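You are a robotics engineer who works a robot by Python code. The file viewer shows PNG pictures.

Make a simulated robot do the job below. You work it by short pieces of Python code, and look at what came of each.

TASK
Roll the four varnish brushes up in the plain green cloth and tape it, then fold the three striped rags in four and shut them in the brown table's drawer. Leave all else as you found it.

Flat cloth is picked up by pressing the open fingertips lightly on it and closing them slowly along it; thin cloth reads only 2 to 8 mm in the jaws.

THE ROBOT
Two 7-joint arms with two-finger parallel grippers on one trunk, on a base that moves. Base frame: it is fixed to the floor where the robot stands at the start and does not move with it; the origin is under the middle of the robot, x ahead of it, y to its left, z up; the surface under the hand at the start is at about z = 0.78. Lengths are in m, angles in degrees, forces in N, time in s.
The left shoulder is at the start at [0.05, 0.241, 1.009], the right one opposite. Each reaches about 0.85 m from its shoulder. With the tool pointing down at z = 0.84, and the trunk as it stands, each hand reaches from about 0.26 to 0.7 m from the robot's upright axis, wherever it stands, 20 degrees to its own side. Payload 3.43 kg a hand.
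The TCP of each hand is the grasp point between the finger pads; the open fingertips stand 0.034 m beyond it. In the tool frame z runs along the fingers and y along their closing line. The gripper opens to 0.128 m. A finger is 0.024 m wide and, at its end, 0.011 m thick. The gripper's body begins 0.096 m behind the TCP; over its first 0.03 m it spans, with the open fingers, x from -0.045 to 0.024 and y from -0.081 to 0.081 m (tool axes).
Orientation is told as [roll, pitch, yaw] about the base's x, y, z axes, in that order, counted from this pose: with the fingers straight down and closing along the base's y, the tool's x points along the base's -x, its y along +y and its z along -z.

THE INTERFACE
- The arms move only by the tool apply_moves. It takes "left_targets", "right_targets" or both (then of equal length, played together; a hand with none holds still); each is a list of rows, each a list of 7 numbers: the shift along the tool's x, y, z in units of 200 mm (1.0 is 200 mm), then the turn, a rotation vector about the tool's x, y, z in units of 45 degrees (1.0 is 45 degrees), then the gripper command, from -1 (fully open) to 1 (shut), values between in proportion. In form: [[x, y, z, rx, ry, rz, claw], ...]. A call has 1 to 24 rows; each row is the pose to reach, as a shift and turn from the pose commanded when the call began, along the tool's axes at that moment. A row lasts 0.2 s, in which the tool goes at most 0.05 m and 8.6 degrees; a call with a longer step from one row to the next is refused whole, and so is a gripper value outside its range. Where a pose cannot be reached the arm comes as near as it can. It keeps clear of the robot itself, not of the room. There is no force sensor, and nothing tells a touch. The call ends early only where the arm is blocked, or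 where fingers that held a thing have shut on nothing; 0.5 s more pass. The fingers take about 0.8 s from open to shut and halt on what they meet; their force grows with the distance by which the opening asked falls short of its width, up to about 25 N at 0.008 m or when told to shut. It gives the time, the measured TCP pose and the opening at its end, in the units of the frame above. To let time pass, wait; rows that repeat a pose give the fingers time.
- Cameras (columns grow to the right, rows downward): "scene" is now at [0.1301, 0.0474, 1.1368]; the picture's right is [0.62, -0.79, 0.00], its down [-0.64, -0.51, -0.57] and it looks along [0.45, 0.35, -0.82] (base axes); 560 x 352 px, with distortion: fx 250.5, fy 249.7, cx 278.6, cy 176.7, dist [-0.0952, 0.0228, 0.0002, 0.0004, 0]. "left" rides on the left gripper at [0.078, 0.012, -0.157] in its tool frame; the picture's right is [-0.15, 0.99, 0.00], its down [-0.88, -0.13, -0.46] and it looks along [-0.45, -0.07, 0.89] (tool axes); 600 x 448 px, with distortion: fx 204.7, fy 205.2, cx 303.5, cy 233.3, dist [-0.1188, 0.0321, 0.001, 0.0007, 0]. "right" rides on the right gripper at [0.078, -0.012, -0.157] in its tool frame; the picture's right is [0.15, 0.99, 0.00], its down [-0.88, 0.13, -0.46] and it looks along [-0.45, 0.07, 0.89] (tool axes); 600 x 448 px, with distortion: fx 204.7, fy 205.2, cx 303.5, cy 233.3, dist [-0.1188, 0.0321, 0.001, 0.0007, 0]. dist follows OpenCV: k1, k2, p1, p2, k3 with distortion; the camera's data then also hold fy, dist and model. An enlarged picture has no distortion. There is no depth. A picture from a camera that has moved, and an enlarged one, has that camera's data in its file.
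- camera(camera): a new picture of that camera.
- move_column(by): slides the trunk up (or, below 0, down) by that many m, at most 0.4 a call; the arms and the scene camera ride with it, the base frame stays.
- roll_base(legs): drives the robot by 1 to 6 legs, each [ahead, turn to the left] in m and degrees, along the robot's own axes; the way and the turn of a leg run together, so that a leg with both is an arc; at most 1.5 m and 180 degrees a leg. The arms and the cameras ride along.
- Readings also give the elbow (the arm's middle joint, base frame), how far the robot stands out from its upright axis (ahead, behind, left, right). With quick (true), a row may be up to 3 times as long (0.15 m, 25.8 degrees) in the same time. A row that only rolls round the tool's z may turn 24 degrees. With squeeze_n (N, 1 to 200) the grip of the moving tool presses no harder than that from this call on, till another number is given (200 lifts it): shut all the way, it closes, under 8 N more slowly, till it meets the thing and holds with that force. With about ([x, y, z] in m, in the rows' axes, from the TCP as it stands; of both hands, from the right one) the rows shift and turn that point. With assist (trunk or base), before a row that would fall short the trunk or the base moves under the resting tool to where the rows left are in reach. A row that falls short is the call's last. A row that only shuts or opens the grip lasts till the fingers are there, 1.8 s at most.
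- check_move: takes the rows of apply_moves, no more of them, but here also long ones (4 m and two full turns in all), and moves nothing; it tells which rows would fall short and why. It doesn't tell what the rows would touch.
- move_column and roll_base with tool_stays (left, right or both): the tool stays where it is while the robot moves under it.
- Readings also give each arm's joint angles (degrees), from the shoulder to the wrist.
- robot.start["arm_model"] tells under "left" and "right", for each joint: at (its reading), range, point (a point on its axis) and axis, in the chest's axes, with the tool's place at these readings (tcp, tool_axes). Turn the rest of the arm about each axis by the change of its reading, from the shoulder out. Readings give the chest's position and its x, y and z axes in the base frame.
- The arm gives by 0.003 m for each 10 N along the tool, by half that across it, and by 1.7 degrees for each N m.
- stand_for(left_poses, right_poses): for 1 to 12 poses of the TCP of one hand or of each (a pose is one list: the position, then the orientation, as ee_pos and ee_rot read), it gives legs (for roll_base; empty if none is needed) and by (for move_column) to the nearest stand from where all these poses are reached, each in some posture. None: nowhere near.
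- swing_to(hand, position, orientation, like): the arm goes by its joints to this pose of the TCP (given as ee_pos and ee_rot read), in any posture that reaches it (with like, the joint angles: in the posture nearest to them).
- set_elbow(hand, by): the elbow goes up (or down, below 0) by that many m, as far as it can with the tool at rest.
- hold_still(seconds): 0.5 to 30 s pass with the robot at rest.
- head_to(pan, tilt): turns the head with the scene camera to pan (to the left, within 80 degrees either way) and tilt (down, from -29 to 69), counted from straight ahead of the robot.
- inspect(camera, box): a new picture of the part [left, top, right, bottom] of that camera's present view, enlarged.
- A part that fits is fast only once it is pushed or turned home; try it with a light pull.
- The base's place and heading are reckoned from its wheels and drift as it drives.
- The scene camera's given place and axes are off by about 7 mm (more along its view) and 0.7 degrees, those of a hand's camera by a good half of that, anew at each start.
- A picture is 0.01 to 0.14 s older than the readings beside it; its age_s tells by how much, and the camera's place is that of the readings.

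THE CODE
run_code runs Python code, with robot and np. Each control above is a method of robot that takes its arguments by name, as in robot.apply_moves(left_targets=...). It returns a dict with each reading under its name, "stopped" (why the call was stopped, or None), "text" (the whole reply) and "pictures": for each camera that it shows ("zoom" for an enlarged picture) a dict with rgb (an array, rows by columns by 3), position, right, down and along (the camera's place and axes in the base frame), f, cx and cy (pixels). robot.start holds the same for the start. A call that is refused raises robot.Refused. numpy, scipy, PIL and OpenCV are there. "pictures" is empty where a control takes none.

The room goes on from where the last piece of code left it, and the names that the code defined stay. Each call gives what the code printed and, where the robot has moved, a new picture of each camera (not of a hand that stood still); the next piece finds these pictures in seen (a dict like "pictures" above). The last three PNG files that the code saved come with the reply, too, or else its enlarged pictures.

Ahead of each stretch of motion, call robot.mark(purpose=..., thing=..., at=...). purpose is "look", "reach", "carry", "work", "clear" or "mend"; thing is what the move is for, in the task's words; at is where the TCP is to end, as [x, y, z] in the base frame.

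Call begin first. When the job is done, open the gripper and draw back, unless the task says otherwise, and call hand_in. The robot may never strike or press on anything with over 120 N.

Request:
begin()

```text
The code runs in /workdir/runs/start0.
clock: 0.0
left_ee_pos: [0.3711, 0.4255, 0.9232]
left_ee_rot: [0.1, -0.1, 0.0]
left_opening: 0.1281
left_joint angles: [-5.4, 117.7, 13.5, 106.1, 118.4, -88.9, 20.4]
left_elbow: [0.083, 0.513, 1.155]
right_ee_pos: [0.4388, 0.0354, 0.8361]
right_ee_rot: [0.0, 0.0, 0.0]
right_opening: 0.1281
right_joint angles: [96.8, 5.9, -87.1, 83.7, -83.6, 94.3, -101.8]
right_elbow: [0.3581, -0.253, 1.047]
trunk travel left (down, up): [-0.181, 0.22]
robot x, y, heading: [0.0004, 0.0002, 0.1]
stands out: [0.48, 0.28, 0.58, 0.31]
chest position: [-0.0, 0.0, 1.0094]
chest axes: [[1.0, 0.0, 0.0], [0.0, 1.0, 0.0], [0.0, 0.0, 1.0]]
head pan, tilt: [38.3, 55.1]
at 0 s; pictures: scene, right, left
```

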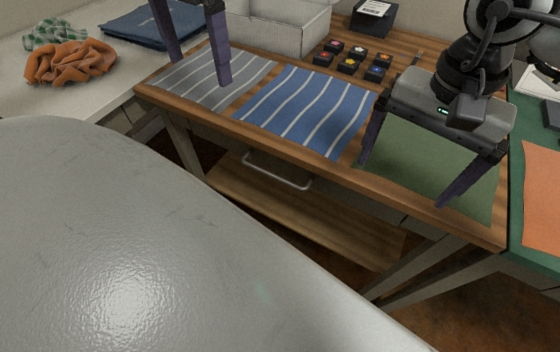

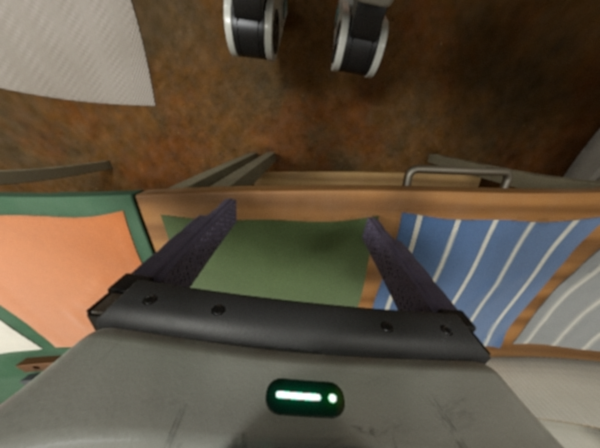

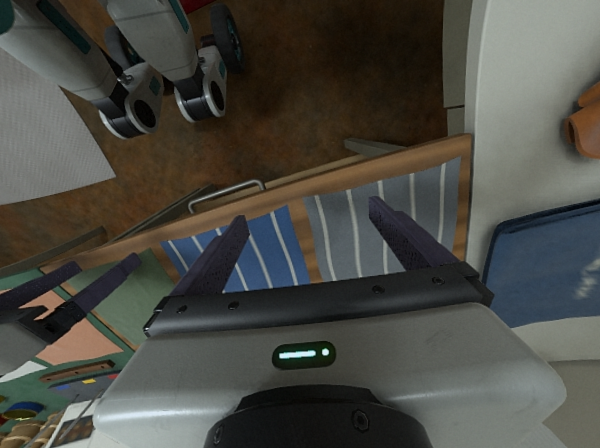

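```python
import numpy as np, cv2, json
from PIL import Image
print(robot.start.keys())
print(robot.start['arm_model'])
for k,v in robot.start['pictures'].items():
    print(k, {a:(b if a!='rgb' else b.shape) for a,b in v.items()})
def save(p,name,s=2):
    im=p['rgb'] if isinstance(p,dict) else p
    Image.fromarray(im).resize((im.shape[1]*s,im.shape[0]*s),Image.LANCZOS).save(name)
robot.mark(purpose="look",thing="tables, brushes, rags and tape",at=[0.4388,0.0354,0.8361])
r=robot.head_to(pan=0,tilt=40)
print(r['text'])
P0=robot.camera(camera='scene')['pictures']['scene']
save(P0,'a.png')
```

```text
dict_keys(['stopped', 'text', 'clock', 'left_ee_pos', 'left_ee_rot', 'left_opening', 'left_joint angles', 'left_elbow', 'right_ee_pos', 'right_ee_rot', 'right_opening', 'right_joint angles', 'right_elbow', 'trunk travel left (down, up)', 'robot x, y, heading', 'stands out', 'chest position', 'chest axes', 'head pan, tilt', 'pictures', 'arm_model'])
{'left': {'at': [-5.36, 117.7, 13.46, 106.05, 118.36, -88.87, 20.44], 'range': [[-66.0, 170.0], [-23.0, 147.0], [-147.0, 147.0], [2.0, 144.0], [-164.0, 164.0], [-115.0, 115.0], [-172.0, 172.0]], 'point': [[0.05, 0.1767, 0.0], [0.05, 0.2411, 0.0], [0.054, 0.3235, 0.043], [0.0832, 0.5135, 0.1458], [0.1795, 0.4964, 0.1536], [0.3706, 0.4252, 0.1499], [0.3707, 0.4253, 0.0949]], 'axis': [[0.0, -1.0, 0.0], [0.9956, 0.0, -0.0934], [-0.0434, -0.8854, -0.4628], [0.1513, 0.4521, -0.879], [-0.937, 0.3488, 0.0181], [-0.3489, -0.9372, -0.0016], [-0.002, -0.001, 1.0]], 'slides': [False, False, False, False, False, False, False], 'tcp': [0.3711, 0.4255, -0.0861], 'tool_axes': [[-1.0, -0.0003, -0.002], [-0.0004, 1.0, 0.001], [0.002, 0.001, -1.0]]}, 'right': {'at': [96.84, 5.94, -87.09, 83.72, -83.64, 94.27, -101.77], 'range': [[-66.0, 170.0], [-23.0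, 147.0], [-147.0, 147.0], [2.0, 144.0], [-164.0, 164.0], [-115.0, 115.0], [-172.0, 172.0]], 'point': [[0.05, -0.1768, 0.0], [0.05, -0.2412, 0.0], [0.1418, -0.2508, 0.011], [0.3581, -0.2533, 0.038], [0.3971, -0.1639, 0.0474], [0.4387, 0.0353, 0.0628], [0.4387, 0.0353, 0.0078]], 'axis': [[0.0, -1.0, 0.0], [0.1191, 0.0, -0.9929], [0.9876, -0.1034, 0.1184], [-0.1241, -0.0504, 0.991], [0.2039, 0.9761, 0.0752], [-0.9789, 0.2045, -0.0004], [0.0006, 0.0007, -1.0]], 'slides': [False, False, False, False, False, False, False], 'tcp': [0.4388, 0.0354, -0.1732], 'tool_axes': [[-1.0, 0.0005, -0.0005], [0.0005, 1.0, 0.0007], [0.0006, 0.0007, -1.0]]}}
scene {'position': array([0.1301, 0.0474, 1.1368]), 'right': array([ 0.6194, -0.7851,  0.    ]), 'down': array([-0.6442, -0.5082, -0.5716]), 'along': array([ 0.4487,  0.3541, -0.8205]), 'f': 250.5, 'cx': 278.6, 'cy': 176.7, 'fy': 249.7, 'dist': array([-0.0952,  0.0228,  0.0002,  0.0004,  0.    ]), 'model': 'radial', 'age_s': 0.107, 'rgb': (352, 560, 3)}
right {'position': array([0.3613, 0.0243, 0.9928]), 'right': array([-0.1466,  0.9892,  0.0011]), 'down': array([0.8803, 0.1299, 0.4563]), 'along': array([ 0.4512,  0.0678, -0.8898]), 'f': 204.7, 'cx': 303.5, 'cy': 233.3, 'fy': 205.2, 'dist': array([-0.1188,  0.0321,  0.001 ,  0.0007,  0.    ]), 'model': 'radial', 'age_s': 0.129, 'rgb': (448, 600, 3)}
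left {'position': array([0.2934, 0.4369, 1.0804]), 'right': array([0.1453, 0.9894, 0.0018]), 'down': array([ 0.8799, -0.13  ,  0.4572]), 'along': array([ 0.4525, -0.0649, -0.8894]), 'f': 204.7, 'cx': 303.5, 'cy': 233.3, 'fy': 205.2, 'dist': array([-0.1188,  0.0321,  0.001 ,  0.0007,  0.    ]), 'model': 'radial', 'age_s': 0.123, 'rgb': (448, 600, 3)}
clock: 1.4
left_ee_pos: [0.3711, 0.4255, 0.9232]
left_ee_rot: [0.1, -0.1, 0.0]
left_opening: 0.1281
left_joint angles: [-5.4, 117.7, 13.5, 106.1, 118.4, -88.9, 20.4]
left_elbow: [0.083, 0.513, 1.155]
right_ee_pos: [0.4388, 0.0354, 0.8361]
right_ee_rot: [0.0, 0.0, 0.0]
right_opening: 0.1281
right_joint angles: [96.8, 5.9, -87.1, 83.7, -83.6, 94.3, -101.8]
right_elbow: [0.3581, -0.253, 1.047]
trunk travel left (down, up): [-0.181, 0.22]
robot x, y, heading: [0.0004, 0.0002, 0.1]
stands out: [0.48, 0.28, 0.58, 0.31]
chest position: [-0.0, 0.0, 1.0094]
chest axes: [[1.0, 0.0, 0.0], [0.0, 1.0, 0.0], [0.0, 0.0, 1.0]]
head pan, tilt: [0.1, 40.1]
at 1 s; pictures: scene, a.png
```

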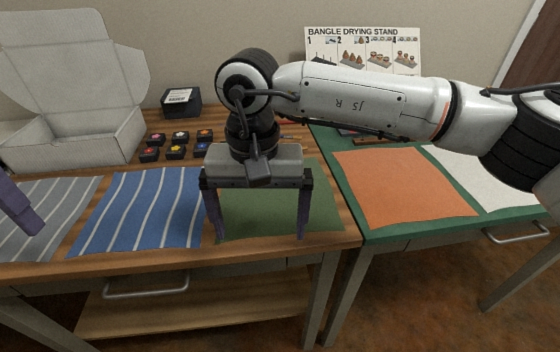

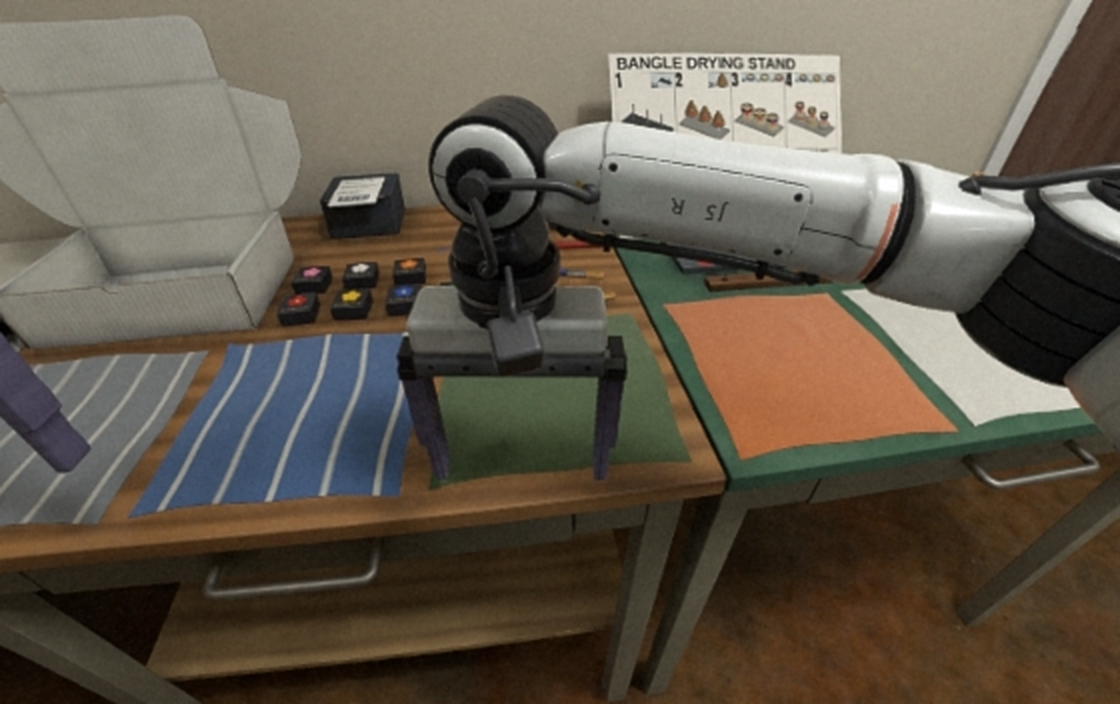

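```python
r=robot.head_to(pan=-50,tilt=35)
P1=robot.camera(camera='scene')['pictures']['scene']
save(P1,'a.png')
r=robot.head_to(pan=62,tilt=30)
P2=robot.camera(camera='scene')['pictures']['scene']
save(P2,'b.png')
```

```text
at 5 s; pictures: scene, a.png, b.png
```

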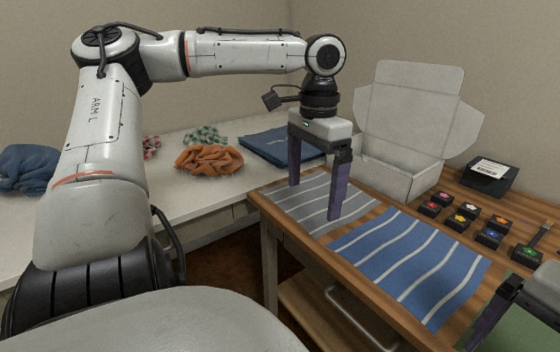

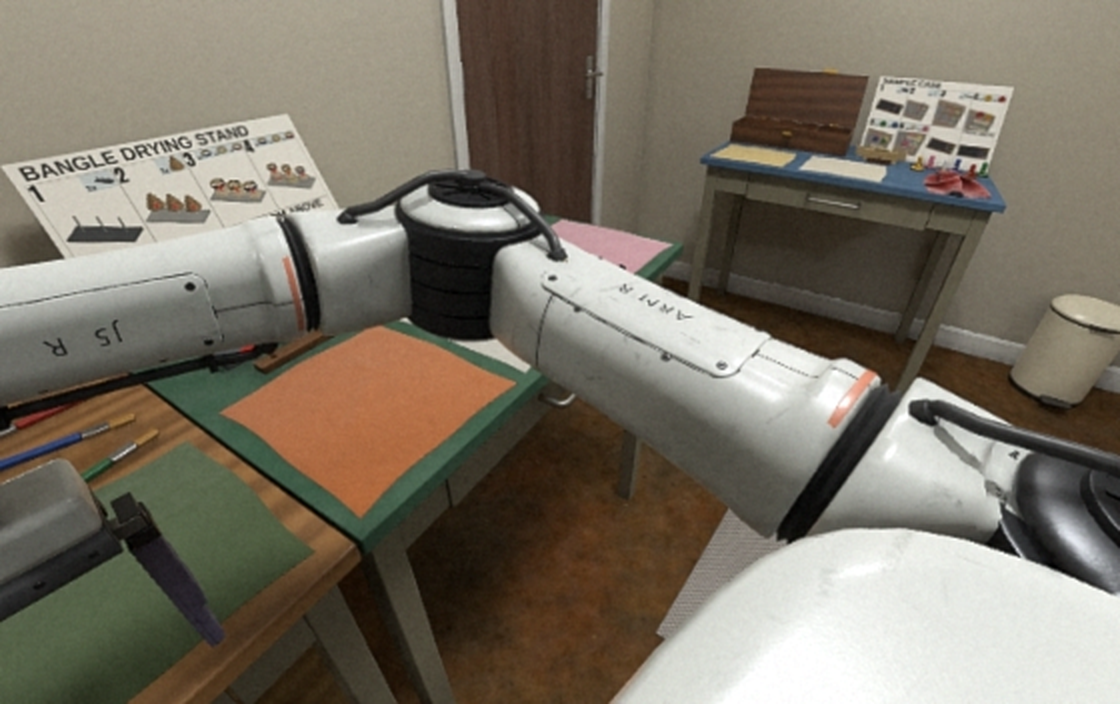

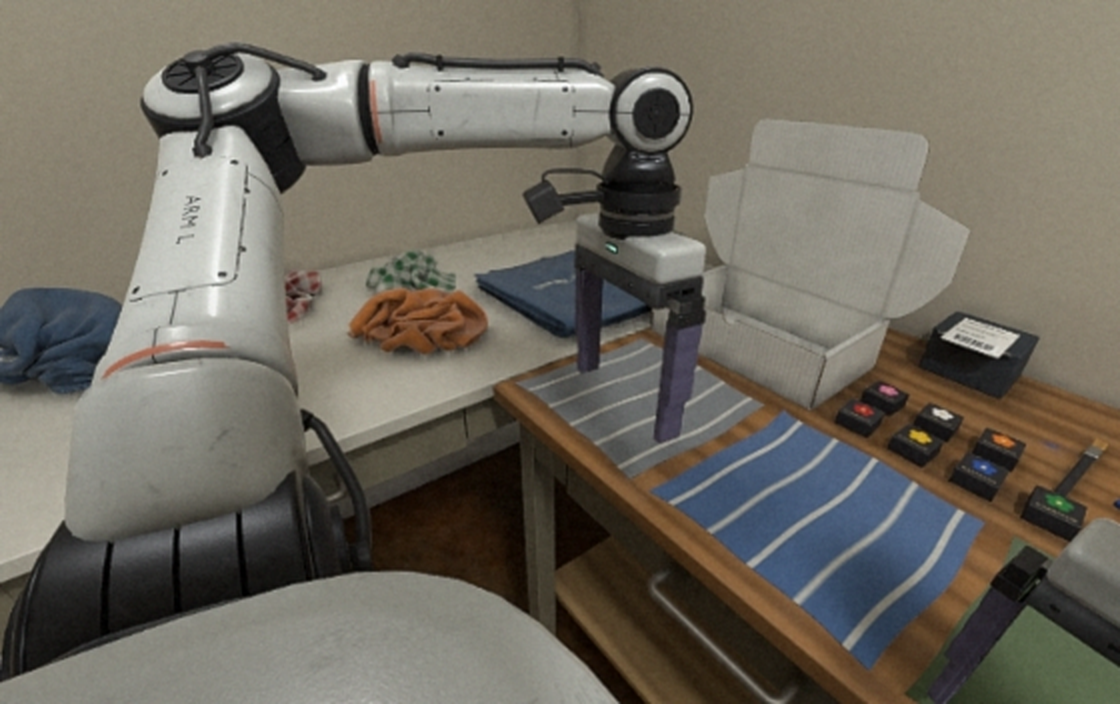

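```python
def zoom(cam,box,name):
    r=robot.inspect(camera=cam,box=box)
    p=r['pictures']['zoom']
    Image.fromarray(p['rgb']).save(name)
    return p
z=zoom('scene',[120,100,340,200],'a.png'); print(z['rgb'].shape)
z=zoom('scene',[400,140,560,280],'b.png')
z=zoom('scene',[0,100,160,250],'c.png')
```

```text
(350, 560, 3)
at 5 s; pictures: a.png, b.png, c.png
```

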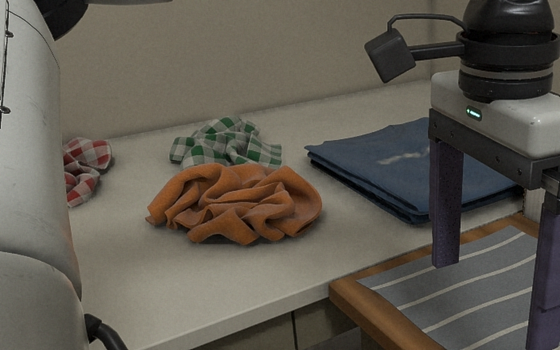

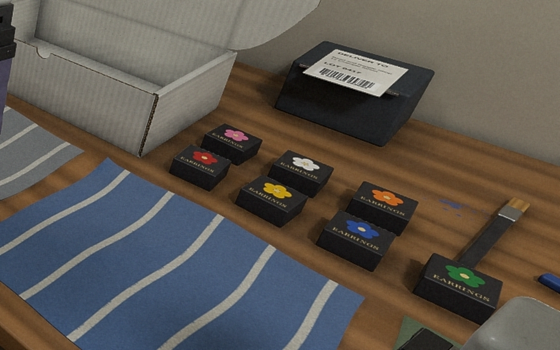

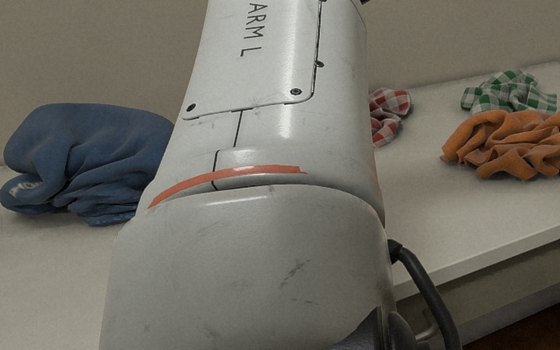

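```python
r=robot.head_to(pan=-70,tilt=22)
P3=robot.camera(camera='scene')['pictures']['scene']
save(P3,'a.png')
```

```text
at 8 s; pictures: scene, a.png
```

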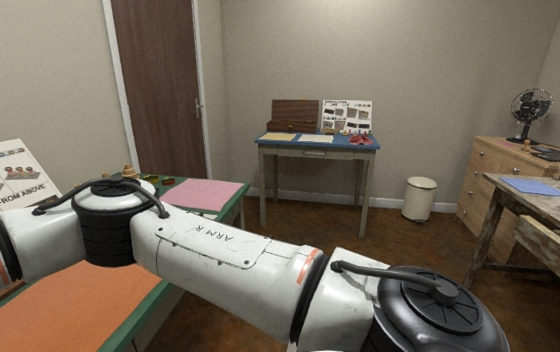

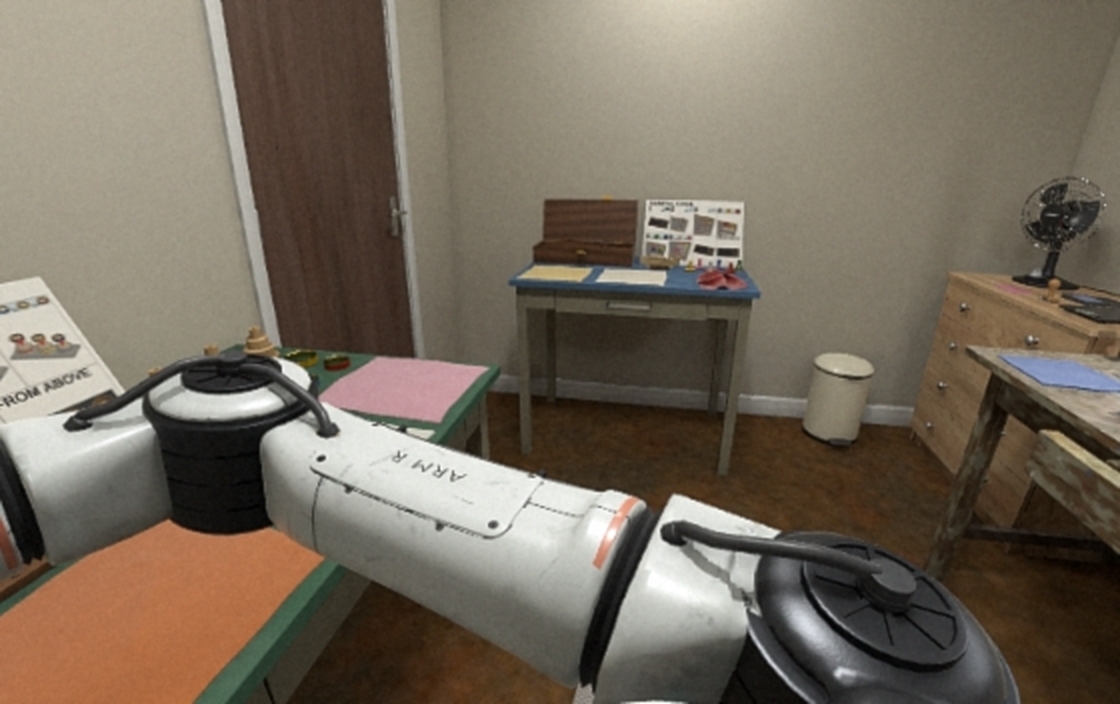

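```python
z=zoom('scene',[250,90,390,170],'a.png'); print(z['rgb'].shape)
z=zoom('scene',[460,110,560,210],'b.png')
z=zoom('scene',[100,150,260,240],'c.png')
```

```text
(350, 560, 3)
at 8 s; pictures: a.png, b.png, c.png
```

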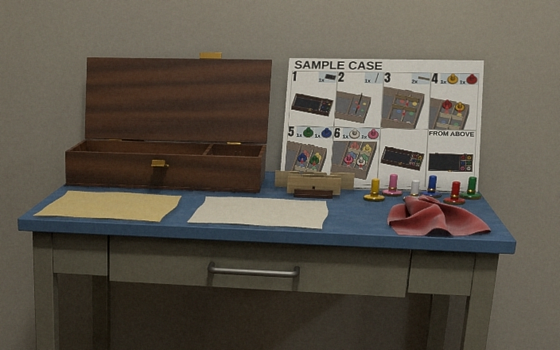

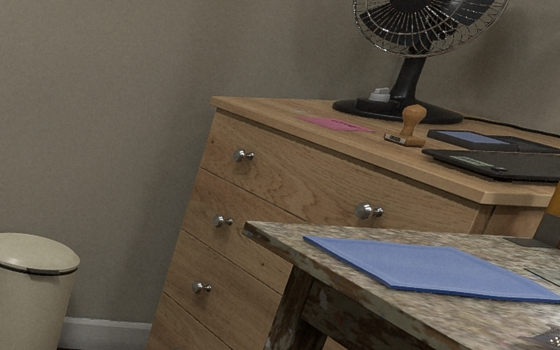

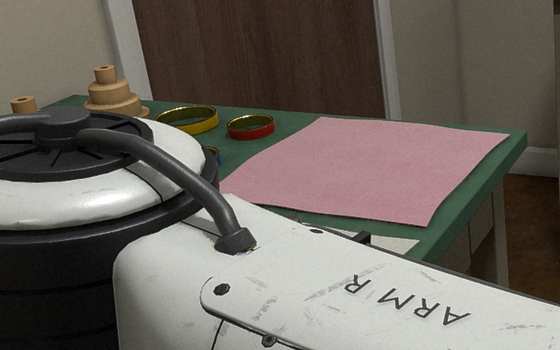

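```python
z=zoom('left',[0,280,170,448],'a.png'); print(z['rgb'].shape)
z=zoom('right',[0,280,140,420],'b.png')
r=robot.head_to(pan=80,tilt=20)
P4=robot.camera(camera='scene')['pictures']['scene']
save(P4,'c.png')
```

```text
(447, 600, 3)
at 11 s; pictures: scene, a.png, b.png, c.png
```

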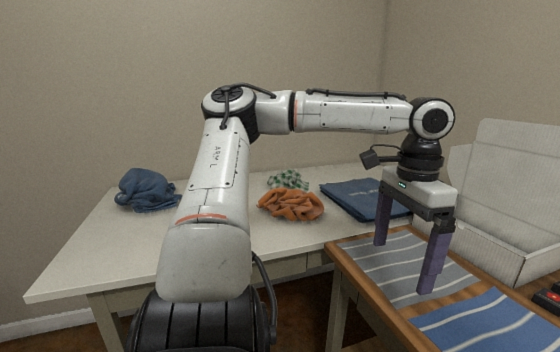

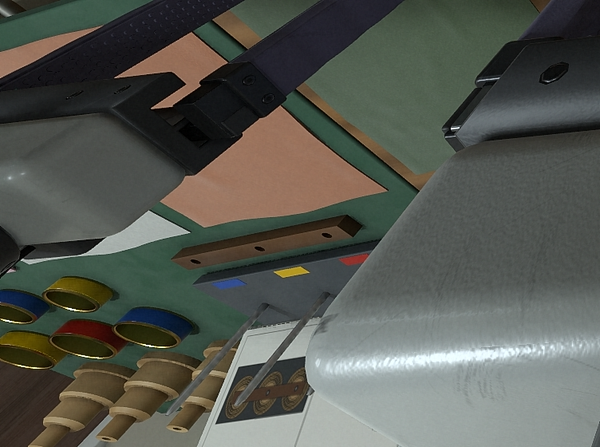

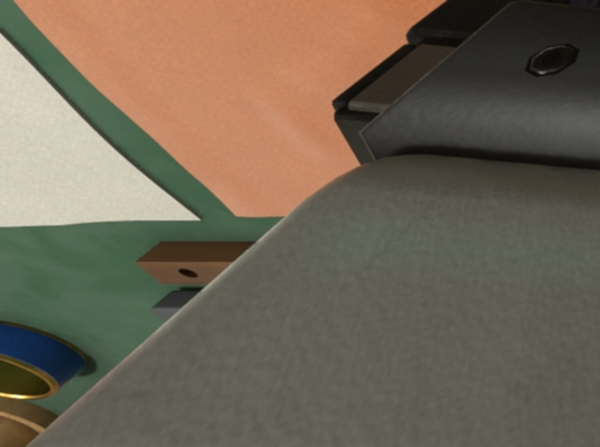

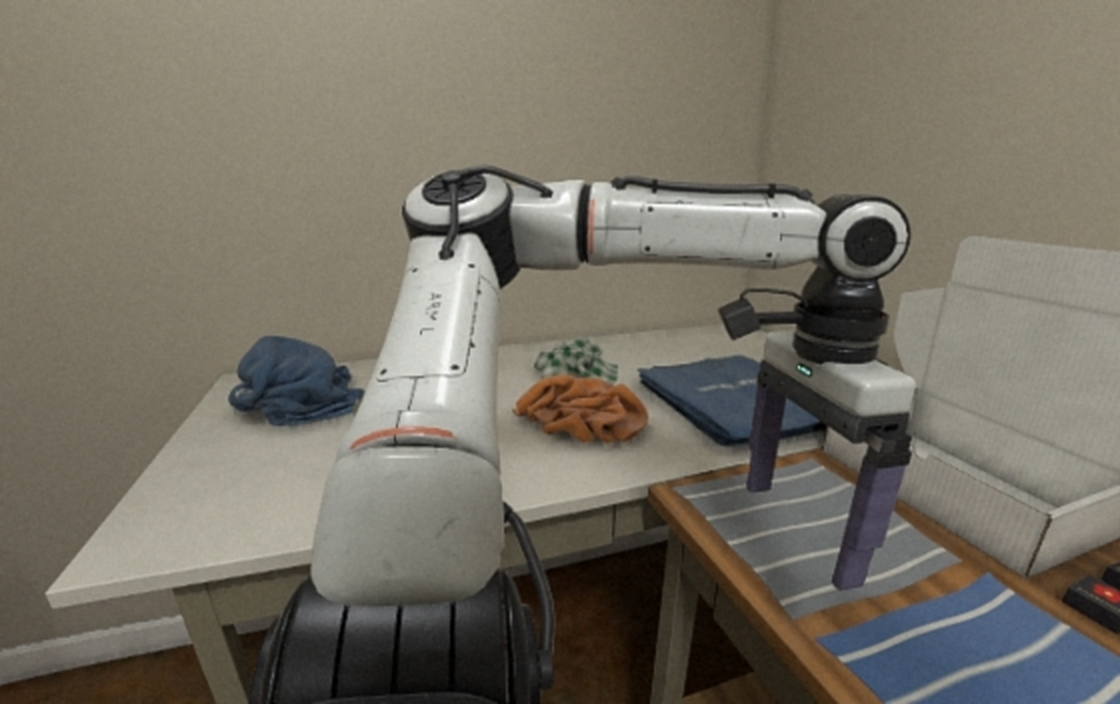

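```python
r=robot.head_to(pan=-28,tilt=38)
P5=robot.camera(camera='scene')['pictures']['scene']
save(P5,'a.png')
z=zoom('scene',[60,100,280,240],'b.png')
print({k:v for k,v in P5.items() if k!='rgb'})
```

```text
{'position': array([ 0.1519, -0.0435,  1.1623]), 'right': array([-0.4688, -0.8833,  0.    ]), 'down': array([-0.5442,  0.2888, -0.7877]), 'along': array([ 0.6958, -0.3693, -0.6161]), 'f': 250.5, 'cx': 278.6, 'cy': 176.7, 'fy': 249.7, 'dist': array([-0.0952,  0.0228,  0.0002,  0.0004,  0.    ]), 'model': 'radial', 'age_s': 0.1}
at 13 s; pictures: scene, a.png, b.png
```

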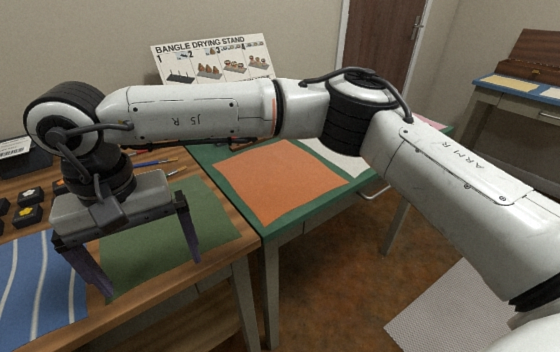

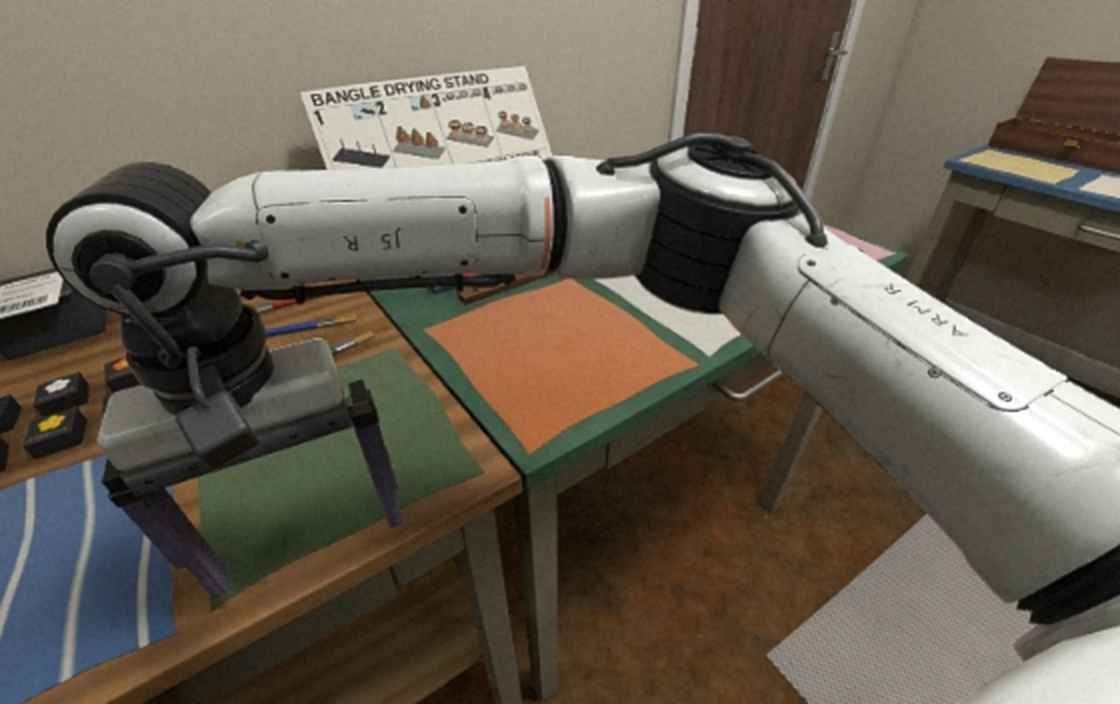

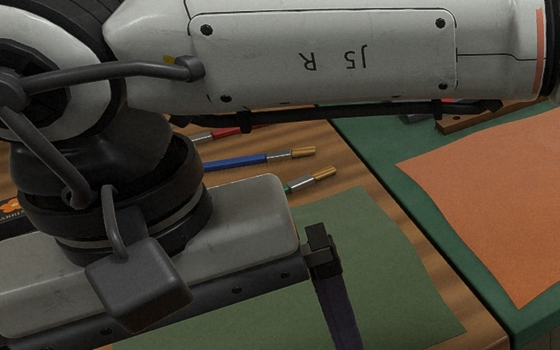

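```python
from scipy.spatial.transform import Rotation as Rot, Slerp
R0=np.diag([-1.,1,-1])
def rpy2R(rpy): return Rot.from_euler('xyz',rpy,degrees=True).as_matrix()@R0
def R2rpy(R): return Rot.from_matrix(R@R0.T).as_euler('xyz',degrees=True)
def K(p): return np.array([[p['f'],0,p['cx']],[0,p.get('fy',p['f']),p['cy']],[0,0,1.]])
def D(p): return np.array(p.get('dist',np.zeros(5)),float) if p.get('dist',None) is not None else np.zeros(5)
def Rc(p): return np.array([p['right'],p['down'],p['along']],float)
def ray(p,uv):
    n=cv2.undistortPointsIter(np.array([[uv]],float),K(p),D(p),None,None,(3,100,1e-9))[0,0]
    d=Rc(p).T@np.array([n[0],n[1],1.]); return d/np.linalg.norm(d)
def onz(p,uv,z=0.78):
    d=ray(p,uv); o=np.array(p['position']); return o+d*(z-o[2])/d[2]
def proj(p,X):
    X=np.atleast_2d(np.array(X,float)); c=(X-np.array(p['position']))@Rc(p).T
    uv,_=cv2.projectPoints(c,np.zeros(3),np.zeros(3),K(p),D(p)); return uv[:,0,:]
def tri(obs):
    A=np.zeros((3,3)); b=np.zeros(3)
    for p,uv in obs:
        d=ray(p,uv); M=np.eye(3)-np.outer(d,d); A+=M; b+=M@np.array(p['position'])
    X=np.linalg.solve(A,b)
    return X,[np.round(proj(p,X)[0]-uv,1) for p,uv in obs]
def ortho(p,x0,x1,y0,y1,z=0.78,res=0.001,name=None,grid=0.05):
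    # top view: up is +x, left is +y
    xs=np.arange(x1,x0,-res); ys=np.arange(y1,y0,-res)
    X,Y=np.meshgrid(xs,ys,indexing='ij')
    P=np.stack([X,Y,np.full_like(X,z)],-1).reshape(-1,3)
    c=(P-np.array(p['position']))@Rc(p).T
    zc=np.maximum(c[:,2],1e-6); a=c[:,0]/zc; b=c[:,1]/zc; r2=a*a+b*b; d=D(p)
    rad=1+d[0]*r2+d[1]*r2**2+d[4]*r2**3
    u=(a*rad+2*d[2]*a*b+d[3]*(r2+2*a*a))*p['f']+p['cx']; v=(b*rad+d[2]*(r2+2*b*b)+2*d[3]*a*b)*p.get('fy',p['f'])+p['cy']
    u[c[:,2]<=0.01]=-10
    im=cv2.remap(np.ascontiguousarray(p['rgb']),u.reshape(X.shape).astype(np.float32),v.reshape(X.shape).astype(np.float32),cv2.INTER_CUBIC)
    if grid:
        ov=im.copy()
        for x in np.arange(np.ceil(x0/grid)*grid,x1,grid):
            r=int(round((x1-x)/res)); cv2.line(ov,(0,r),(im.shape[1],r),(255,255,0),1)
        for y in np.arange(np.ceil(y0/grid)*grid,y1,grid):
            cc=int(round((y1-y)/res)); cv2.line(ov,(cc,0),(cc,im.shape[0]),(255,255,0),1)
        im=cv2.addWeighted(ov,0.3,im,0.7,0)
        for x in np.arange(np.ceil(x0/grid)*grid,x1,grid):
            r=int(round((x1-x)/res)); cv2.putText(im,'%.2f'%x,(2,r-2),0,0.4,(255,255,255),1,cv2.LINE_AA)
        for y in np.arange(np.ceil(y0/grid)*grid,y1,grid):
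            cc=int(round((y1-y)/res)); cv2.putText(im,'%.2f'%y,(cc+2,12),0,0.4,(255,255,255),1,cv2.LINE_AA)
    if name: Image.fromarray(im).save(name)
    return im
np.set_printoptions(precision=4,suppress=True)
robot.mark(purpose="look",thing="brushes, third striped rag and tape",at=[0.4388,0.0354,1.036])
r=robot.move_column(by=0.2)
print(r['text'])
r=robot.head_to(pan=-5,tilt=45)
P6=robot.camera(camera='scene')['pictures']['scene']
save(P6,'a.png')
```

```text
clock: 15.9
left_ee_pos: [0.3712, 0.4256, 1.1229]
left_ee_rot: [0.0, -0.1, 0.0]
left_opening: 0.1281
left_joint angles: [-5.3, 117.7, 13.4, 106.0, 118.4, -88.8, 20.4]
left_elbow: [0.083, 0.513, 1.355]
right_ee_pos: [0.4389, 0.0354, 1.0354]
right_ee_rot: [0.0, 0.0, 0.0]
right_opening: 0.1281
right_joint angles: [96.8, 5.9, -87.1, 83.7, -83.7, 94.3, -101.8]
right_elbow: [0.358, -0.253, 1.247]
trunk travel left (down, up): [-0.381, 0.02]
robot x, y, heading: [0.0004, 0.0002, 0.1]
stands out: [0.48, 0.28, 0.58, 0.31]
chest position: [0.0001, 0.0, 1.2092]
chest axes: [[1.0, 0.0, 0.0], [0.0, 1.0, 0.0], [0.0, 0.0, 1.0]]
head pan, tilt: [-28.0, 38.0]
at 17 s; pictures: scene, right, left, a.png
```

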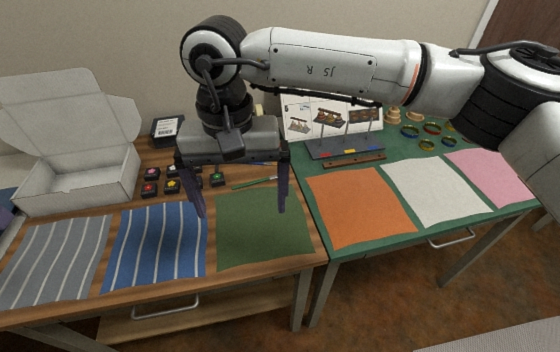

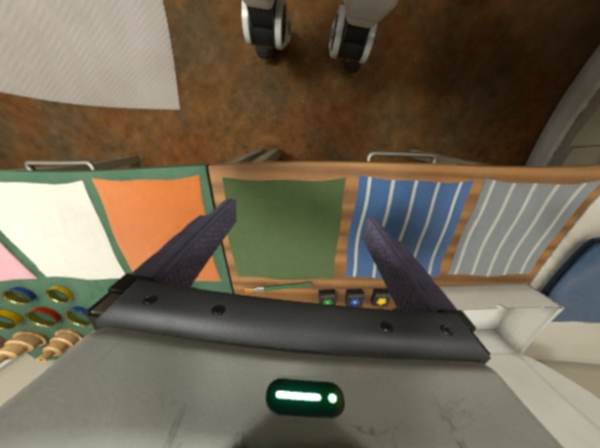

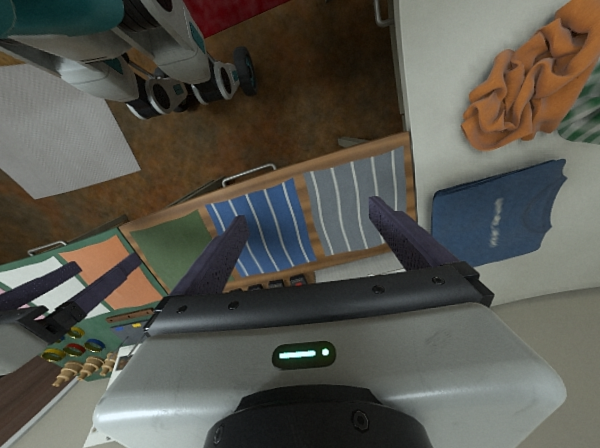

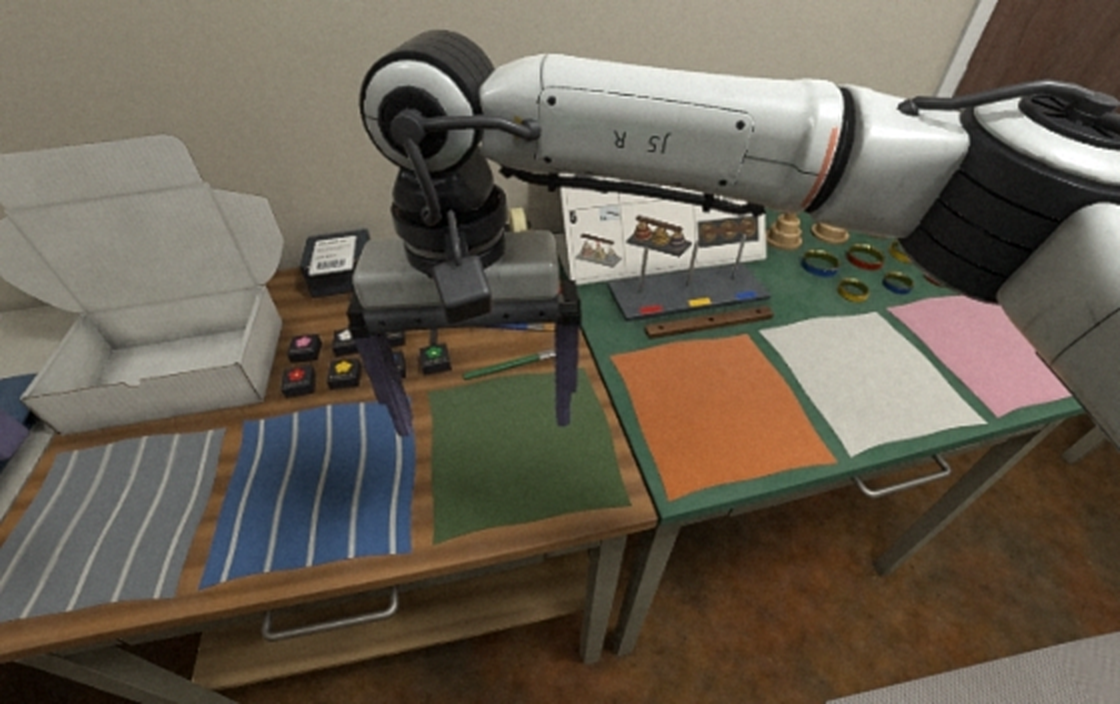

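```python
ST={'last':r}
CMD={}
def sync(r=None,hands=('left','right')):
    r=r or ST['last']
    for h in hands:
        g=CMD[h][2] if h in CMD else -1.0
        CMD[h]=[np.array(r[h+'_ee_pos'],float),rpy2R(r[h+'_ee_rot']),g]
sync(r)
def G(w): return float(np.clip(1-2*w/0.128,-1,1))   # opening in m -> command
def row_of(h,p,R,g,base=None):
    p0,Rr=(base or CMD[h])[:2]
    return list(Rr.T@(np.array(p)-p0)/0.2)+list(np.degrees(Rot.from_matrix(Rr.T@R).as_rotvec())/45)+[float(g)]
def asR(o):
    o=np.array(o,float); return o if o.shape==(3,3) else rpy2R(o)
def plan(h,wps,v=0.04,w=8.0,start=None):
    """wps: list of dict(p,o,g,v,n). returns list of (p,R,g) samples, one per row"""
    p,R,g=start or CMD[h]; out=[]
    for wp in wps:
        p1=np.array(wp.get('p',p),float); R1=asR(wp['o']) if 'o' in wp else R; g1=wp.get('g',g)
        ang=np.degrees(Rot.from_matrix(R.T@R1).magnitude())
        n=max(1,int(np.ceil(np.linalg.norm(p1-p)/wp.get('v',v)-1e-6)),int(np.ceil(ang/wp.get('w',w)-1e-6)),wp.get('n',1))
        rv=Rot.from_matrix(R.T@R1).as_rotvec()
        for i in range(1,n+1):
            t=i/n
            out.append((p+(p1-p)*t,R@Rot.from_rotvec(rv*t).as_matrix(),g1 if wp.get('gnow') else g+(g1-g)*t))
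        p,R,g=p1,R1,g1
    return out
def show(r,hands=('left','right')):
    s='t=%.1f stopped=%s'%(r['clock'],r['stopped'])
    for h in hands: s+='\n %s pos %s rot %s open %.4f joints %s elbow %s'%(h,r[h+'_ee_pos'],r[h+'_ee_rot'],r[h+'_opening'],r[h+'_joint angles'],r[h+'_elbow'])
    print(s)
def play(left=None,right=None,quiet=False,**kw):
    seq={k:v for k,v in (('left',left),('right',right)) if v}
    n=max(len(v) for v in seq.values())
    for k in seq: seq[k]=list(seq[k])+[seq[k][-1]]*(n-len(seq[k]))
    nch=int(np.ceil(n/24)); sz=int(np.ceil(n/nch))
    for i in range(0,n,sz):
        a={k+'_targets':[row_of(k,*s) for s in v[i:i+sz]] for k,v in seq.items()}
        r=robot.apply_moves(**a,**kw); ST['last']=r
        for k,v in seq.items(): CMD[k]=list(v[i:i+sz][-1])
        if r['stopped']:
            print('STOPPED',r['text']); sync(r,list(seq)); break
    if not quiet:
        show(r,list(seq))
        first=r['text'].split('clock')[0].strip()
        if first: print('NOTE',first)
    return r
def go(h,wps,v=0.04,**kw): return play(**{h:plan(h,wps,v=v)},**kw)
def check(h,seq):
    idx=np.unique(np.round(np.linspace(0,len(seq)-1,min(24,len(seq)))).astype(int))
    r=robot.check_move(**{h+'_targets':[row_of(h,*seq[i]) for i in idx]})
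    print('CHECK',h,r['text'][:900]); return r
def cam(c): return robot.camera(camera=c)['pictures'][c]
robot.mark(purpose="look",thing="brushes and tape",at=[0.40,-0.24,1.0])
s=plan('right',[dict(p=[0.40,-0.24,1.0],o=[0,0,0])],v=0.045)
check('right',s)
r=play(right=s)
P7=cam('scene'); save(P7,'a.png')
```

```text
CHECK right every row is in reach
t=19.0 stopped=None
 right pos [0.3993, -0.2402, 0.9995] rot [0.2, -0.1, 0.0] open 0.1281 joints [93.0, 57.4, -88.4, 117.7, -86.6, 92.7, -119.7] elbow [0.233, -0.492, 1.219]
at 19 s; pictures: scene, right, a.png
```

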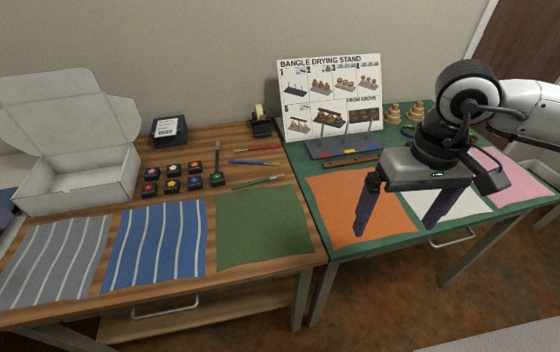

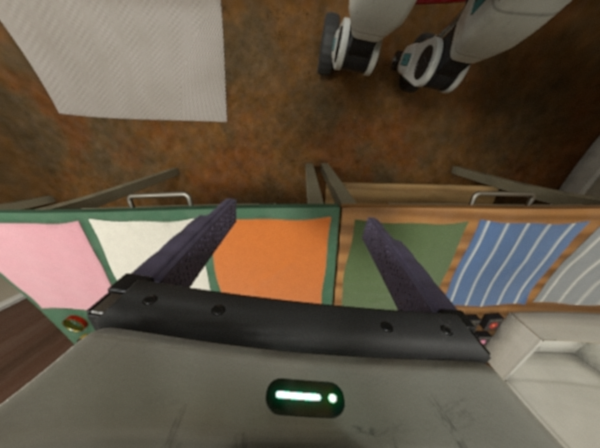

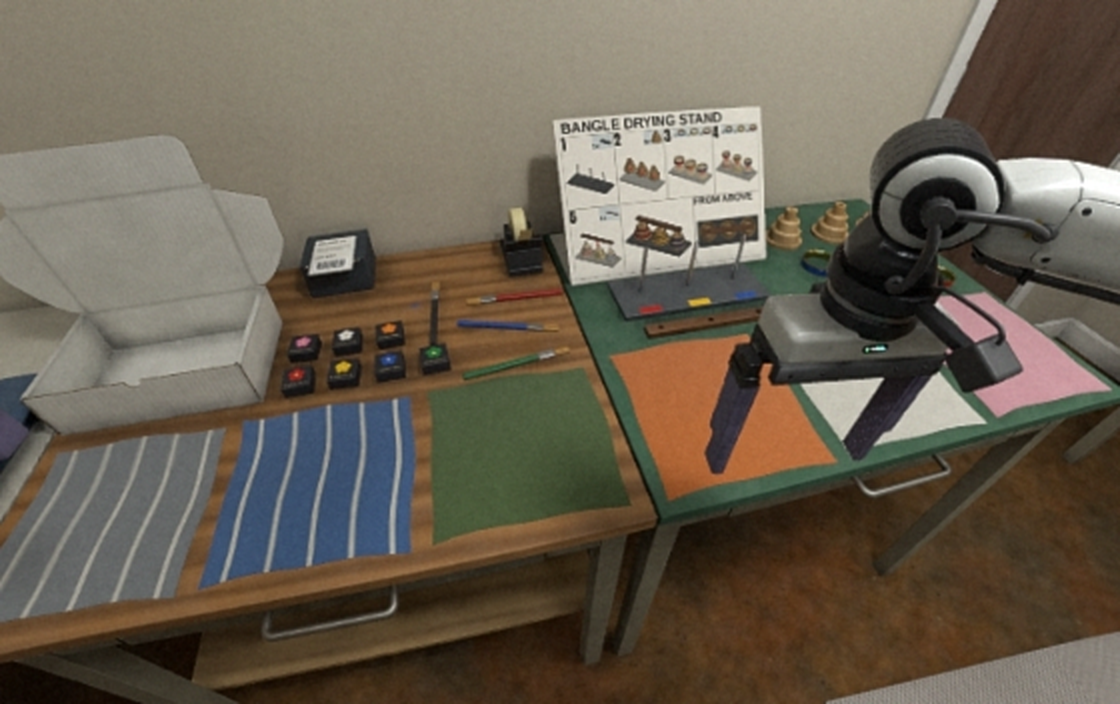

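```python
Zt=zoom('scene',[230,95,295,145],'a.png')
Zb=zoom('scene',[195,130,300,200],'b.png')
ortho(P7,0.33,1.05,-0.25,0.75,name='c.png')
```

```text
at 19 s; pictures: a.png, b.png, c.png
```

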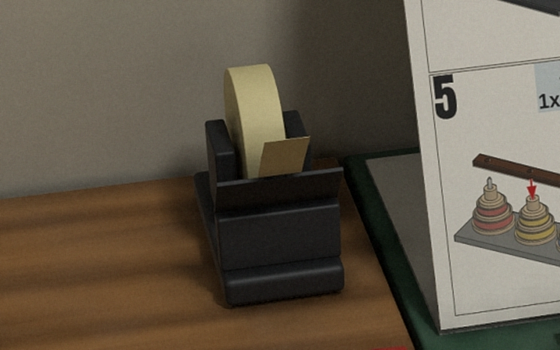

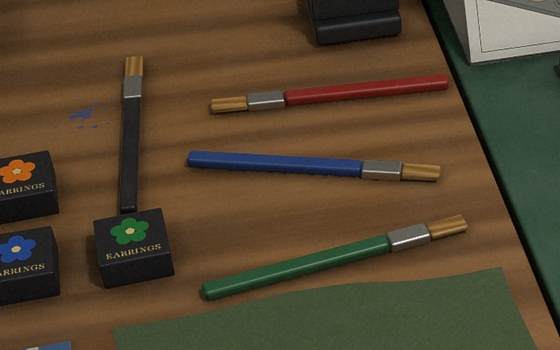

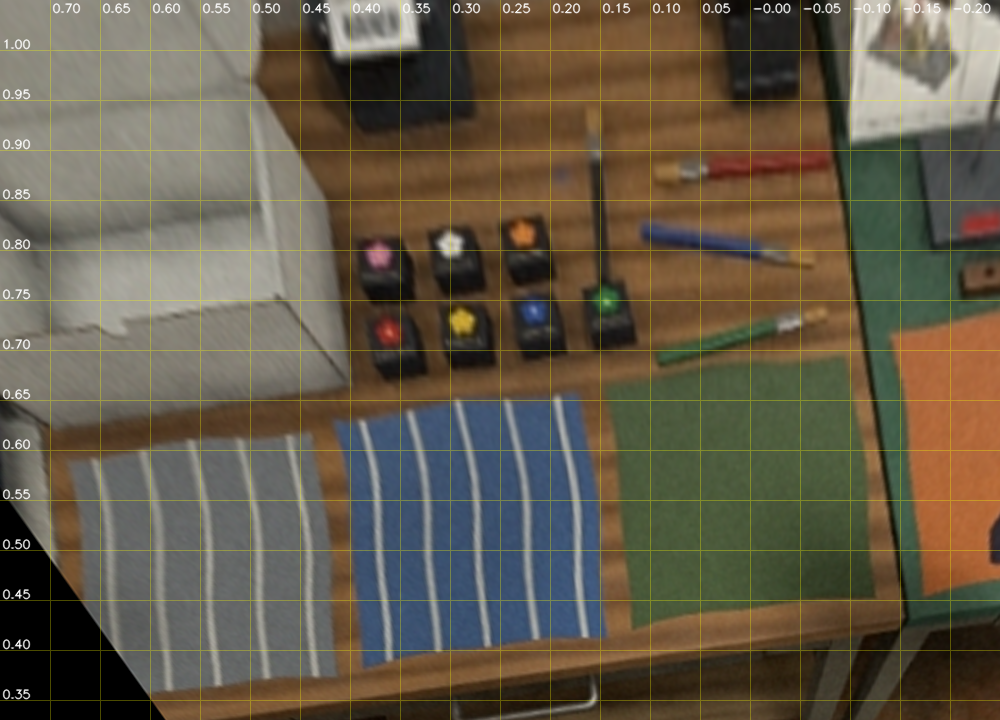

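```python
robot.mark(purpose="look",thing="third striped rag",at=[0.40,-0.24,1.0])
r=robot.head_to(pan=-80,tilt=30)
P8=cam('scene'); save(P8,'a.png')
```

```text
at 21 s; pictures: scene, a.png
```

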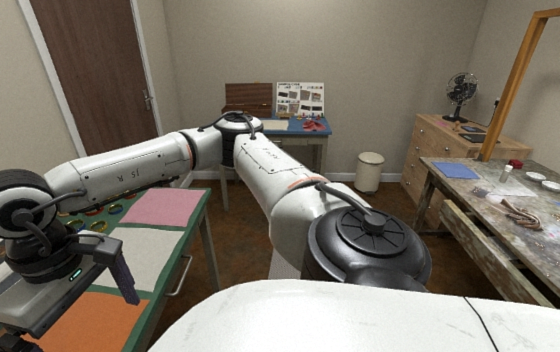

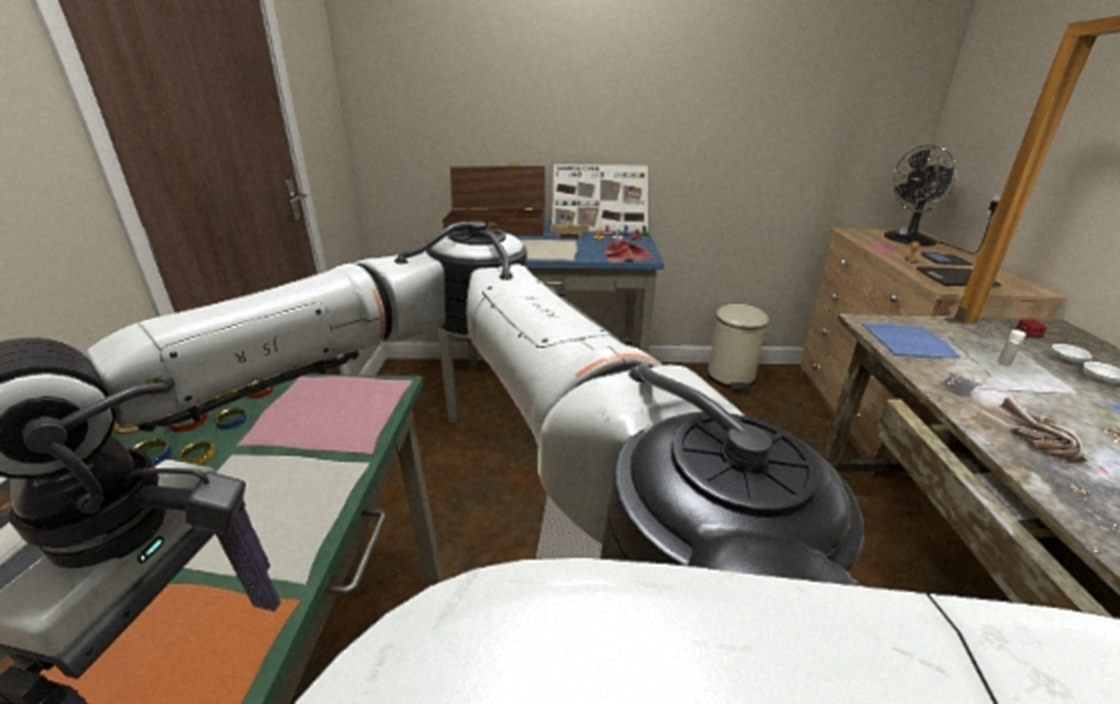

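```python
Zw=zoom('scene',[475,180,560,245],'a.png')
z=zoom('scene',[420,140,560,240],'b.png')
print(onz(P8,(520,214),0.8))
```

```text
[-0.7123 -0.9563  0.8   ]
at 21 s; pictures: a.png, b.png
```

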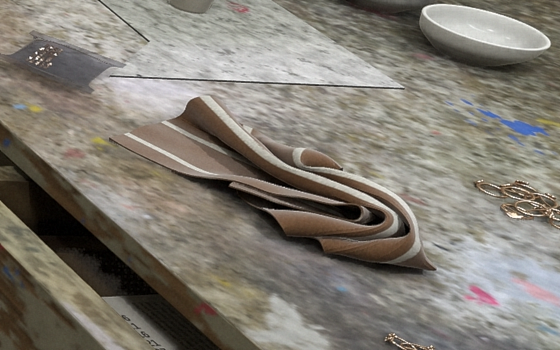

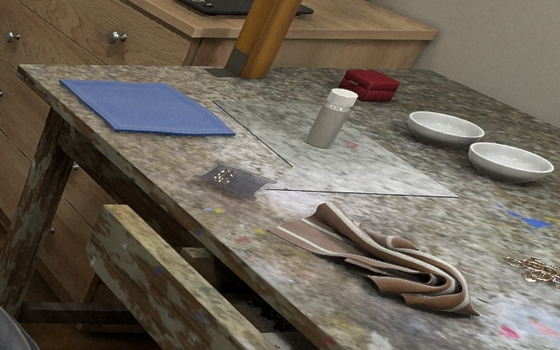

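```python
PL=cam('left'); PR=cam('right')
z=zoom('left',[0,0,300,200],'a.png')
z=zoom('right',[300,0,600,200],'b.png')
for uv in [(327,78),(355,76),(450,92),(410,90)]:
    print(uv,onz(PR,uv,0.05),onz(PR,uv,0.15))
print(robot.stand_for(right_poses=[[0.885,0.0,0.812,0,0,90],[0.85,0.155,0.812,0,0,0]])['text'])
```

```text
(327, 78) [ 0.0744 -0.1778  0.05  ] [ 0.0968 -0.1844  0.15  ]
(355, 76) [ 0.0446 -0.0519  0.05  ] [ 0.0697 -0.0699  0.15  ]
(450, 92) [0.0197 0.4211 0.05  ] [0.047  0.3603 0.15  ]
(410, 90) [0.0512 0.2219 0.05  ] [0.0757 0.1792 0.15  ]
legs: [[0.0, 26.6], [0.1677, 0.0], [0.0, 33.4]]
by: -0.1
at 21 s; pictures: scene, a.png, b.png
```

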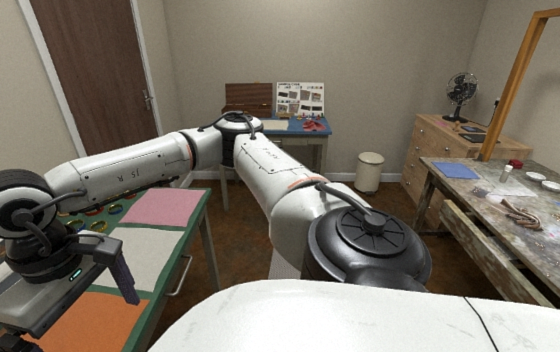

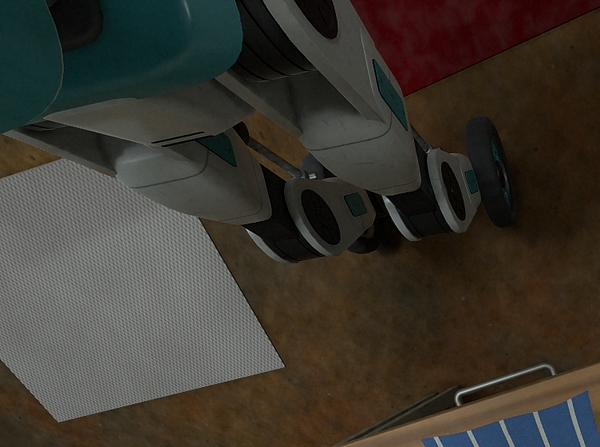

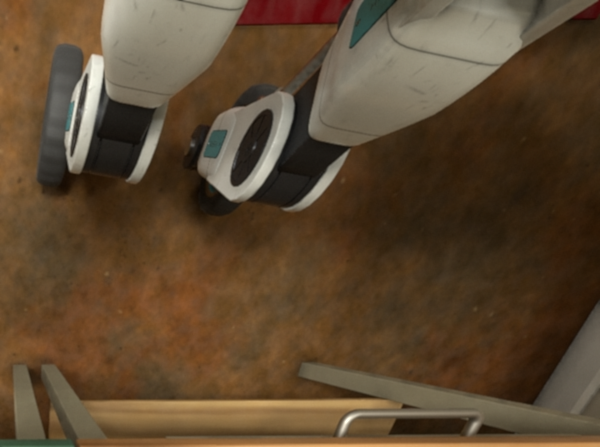

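```python
S=robot.start['pictures']
print('knee L start',tri([(S['right'],(360,48)),(S['left'],(203,97))]))
print('knee R start',tri([(S['right'],(252,32)),(S['left'],(135,108))]))
a=np.hstack([S['right']['rgb'][0:130,200:420],S['left']['rgb'][20:150,60:280]]); save(a,'a.png',3)
a=np.hstack([PR['rgb'][0:130,300:520],PL['rgb'][20:150,60:280]]); save(a,'b.png',3)
print('knee L now',tri([(PR,(432,70)),(PL,(212,90))]))
# table corner right front
for nm,p,uv in [('P7',P7,(329,261)),('P0',P0,(362,243)),('P5',P5,(260,240)),('PR',PR,(341,206))]:
    print(nm,onz(p,uv,0.78))
print(tri([(P7,(329,261)),(P0,(362,243)),(P5,(260,240)),(PR,(341,206))]))
```

```text
knee L start (array([0.1375, 0.1384, 0.3503]), [array([-0. ,  0.5]), array([-0.2, -0.4])])
knee R start (array([ 0.1078, -0.1628,  0.2619]), [array([-0.5, -2.7]), array([1.4, 1.6])])
knee L now (array([0.0826, 0.1201, 0.4082]), [array([-1.2,  3.8]), array([-1.3, -2.8])])
P7 [ 0.4258 -0.1545  0.78  ]
P0 [ 0.425  -0.1503  0.78  ]
P5 [ 0.4289 -0.1509  0.78  ]
PR [ 0.443  -0.1589  0.78  ]
(array([ 0.4412, -0.1573,  0.7612]), [array([-1.4, -2.3]), array([-0.7, -1.4]), array([0.8, 0.2]), array([-0.6, -3.8])])
at 21 s; pictures: a.png, b.png
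```

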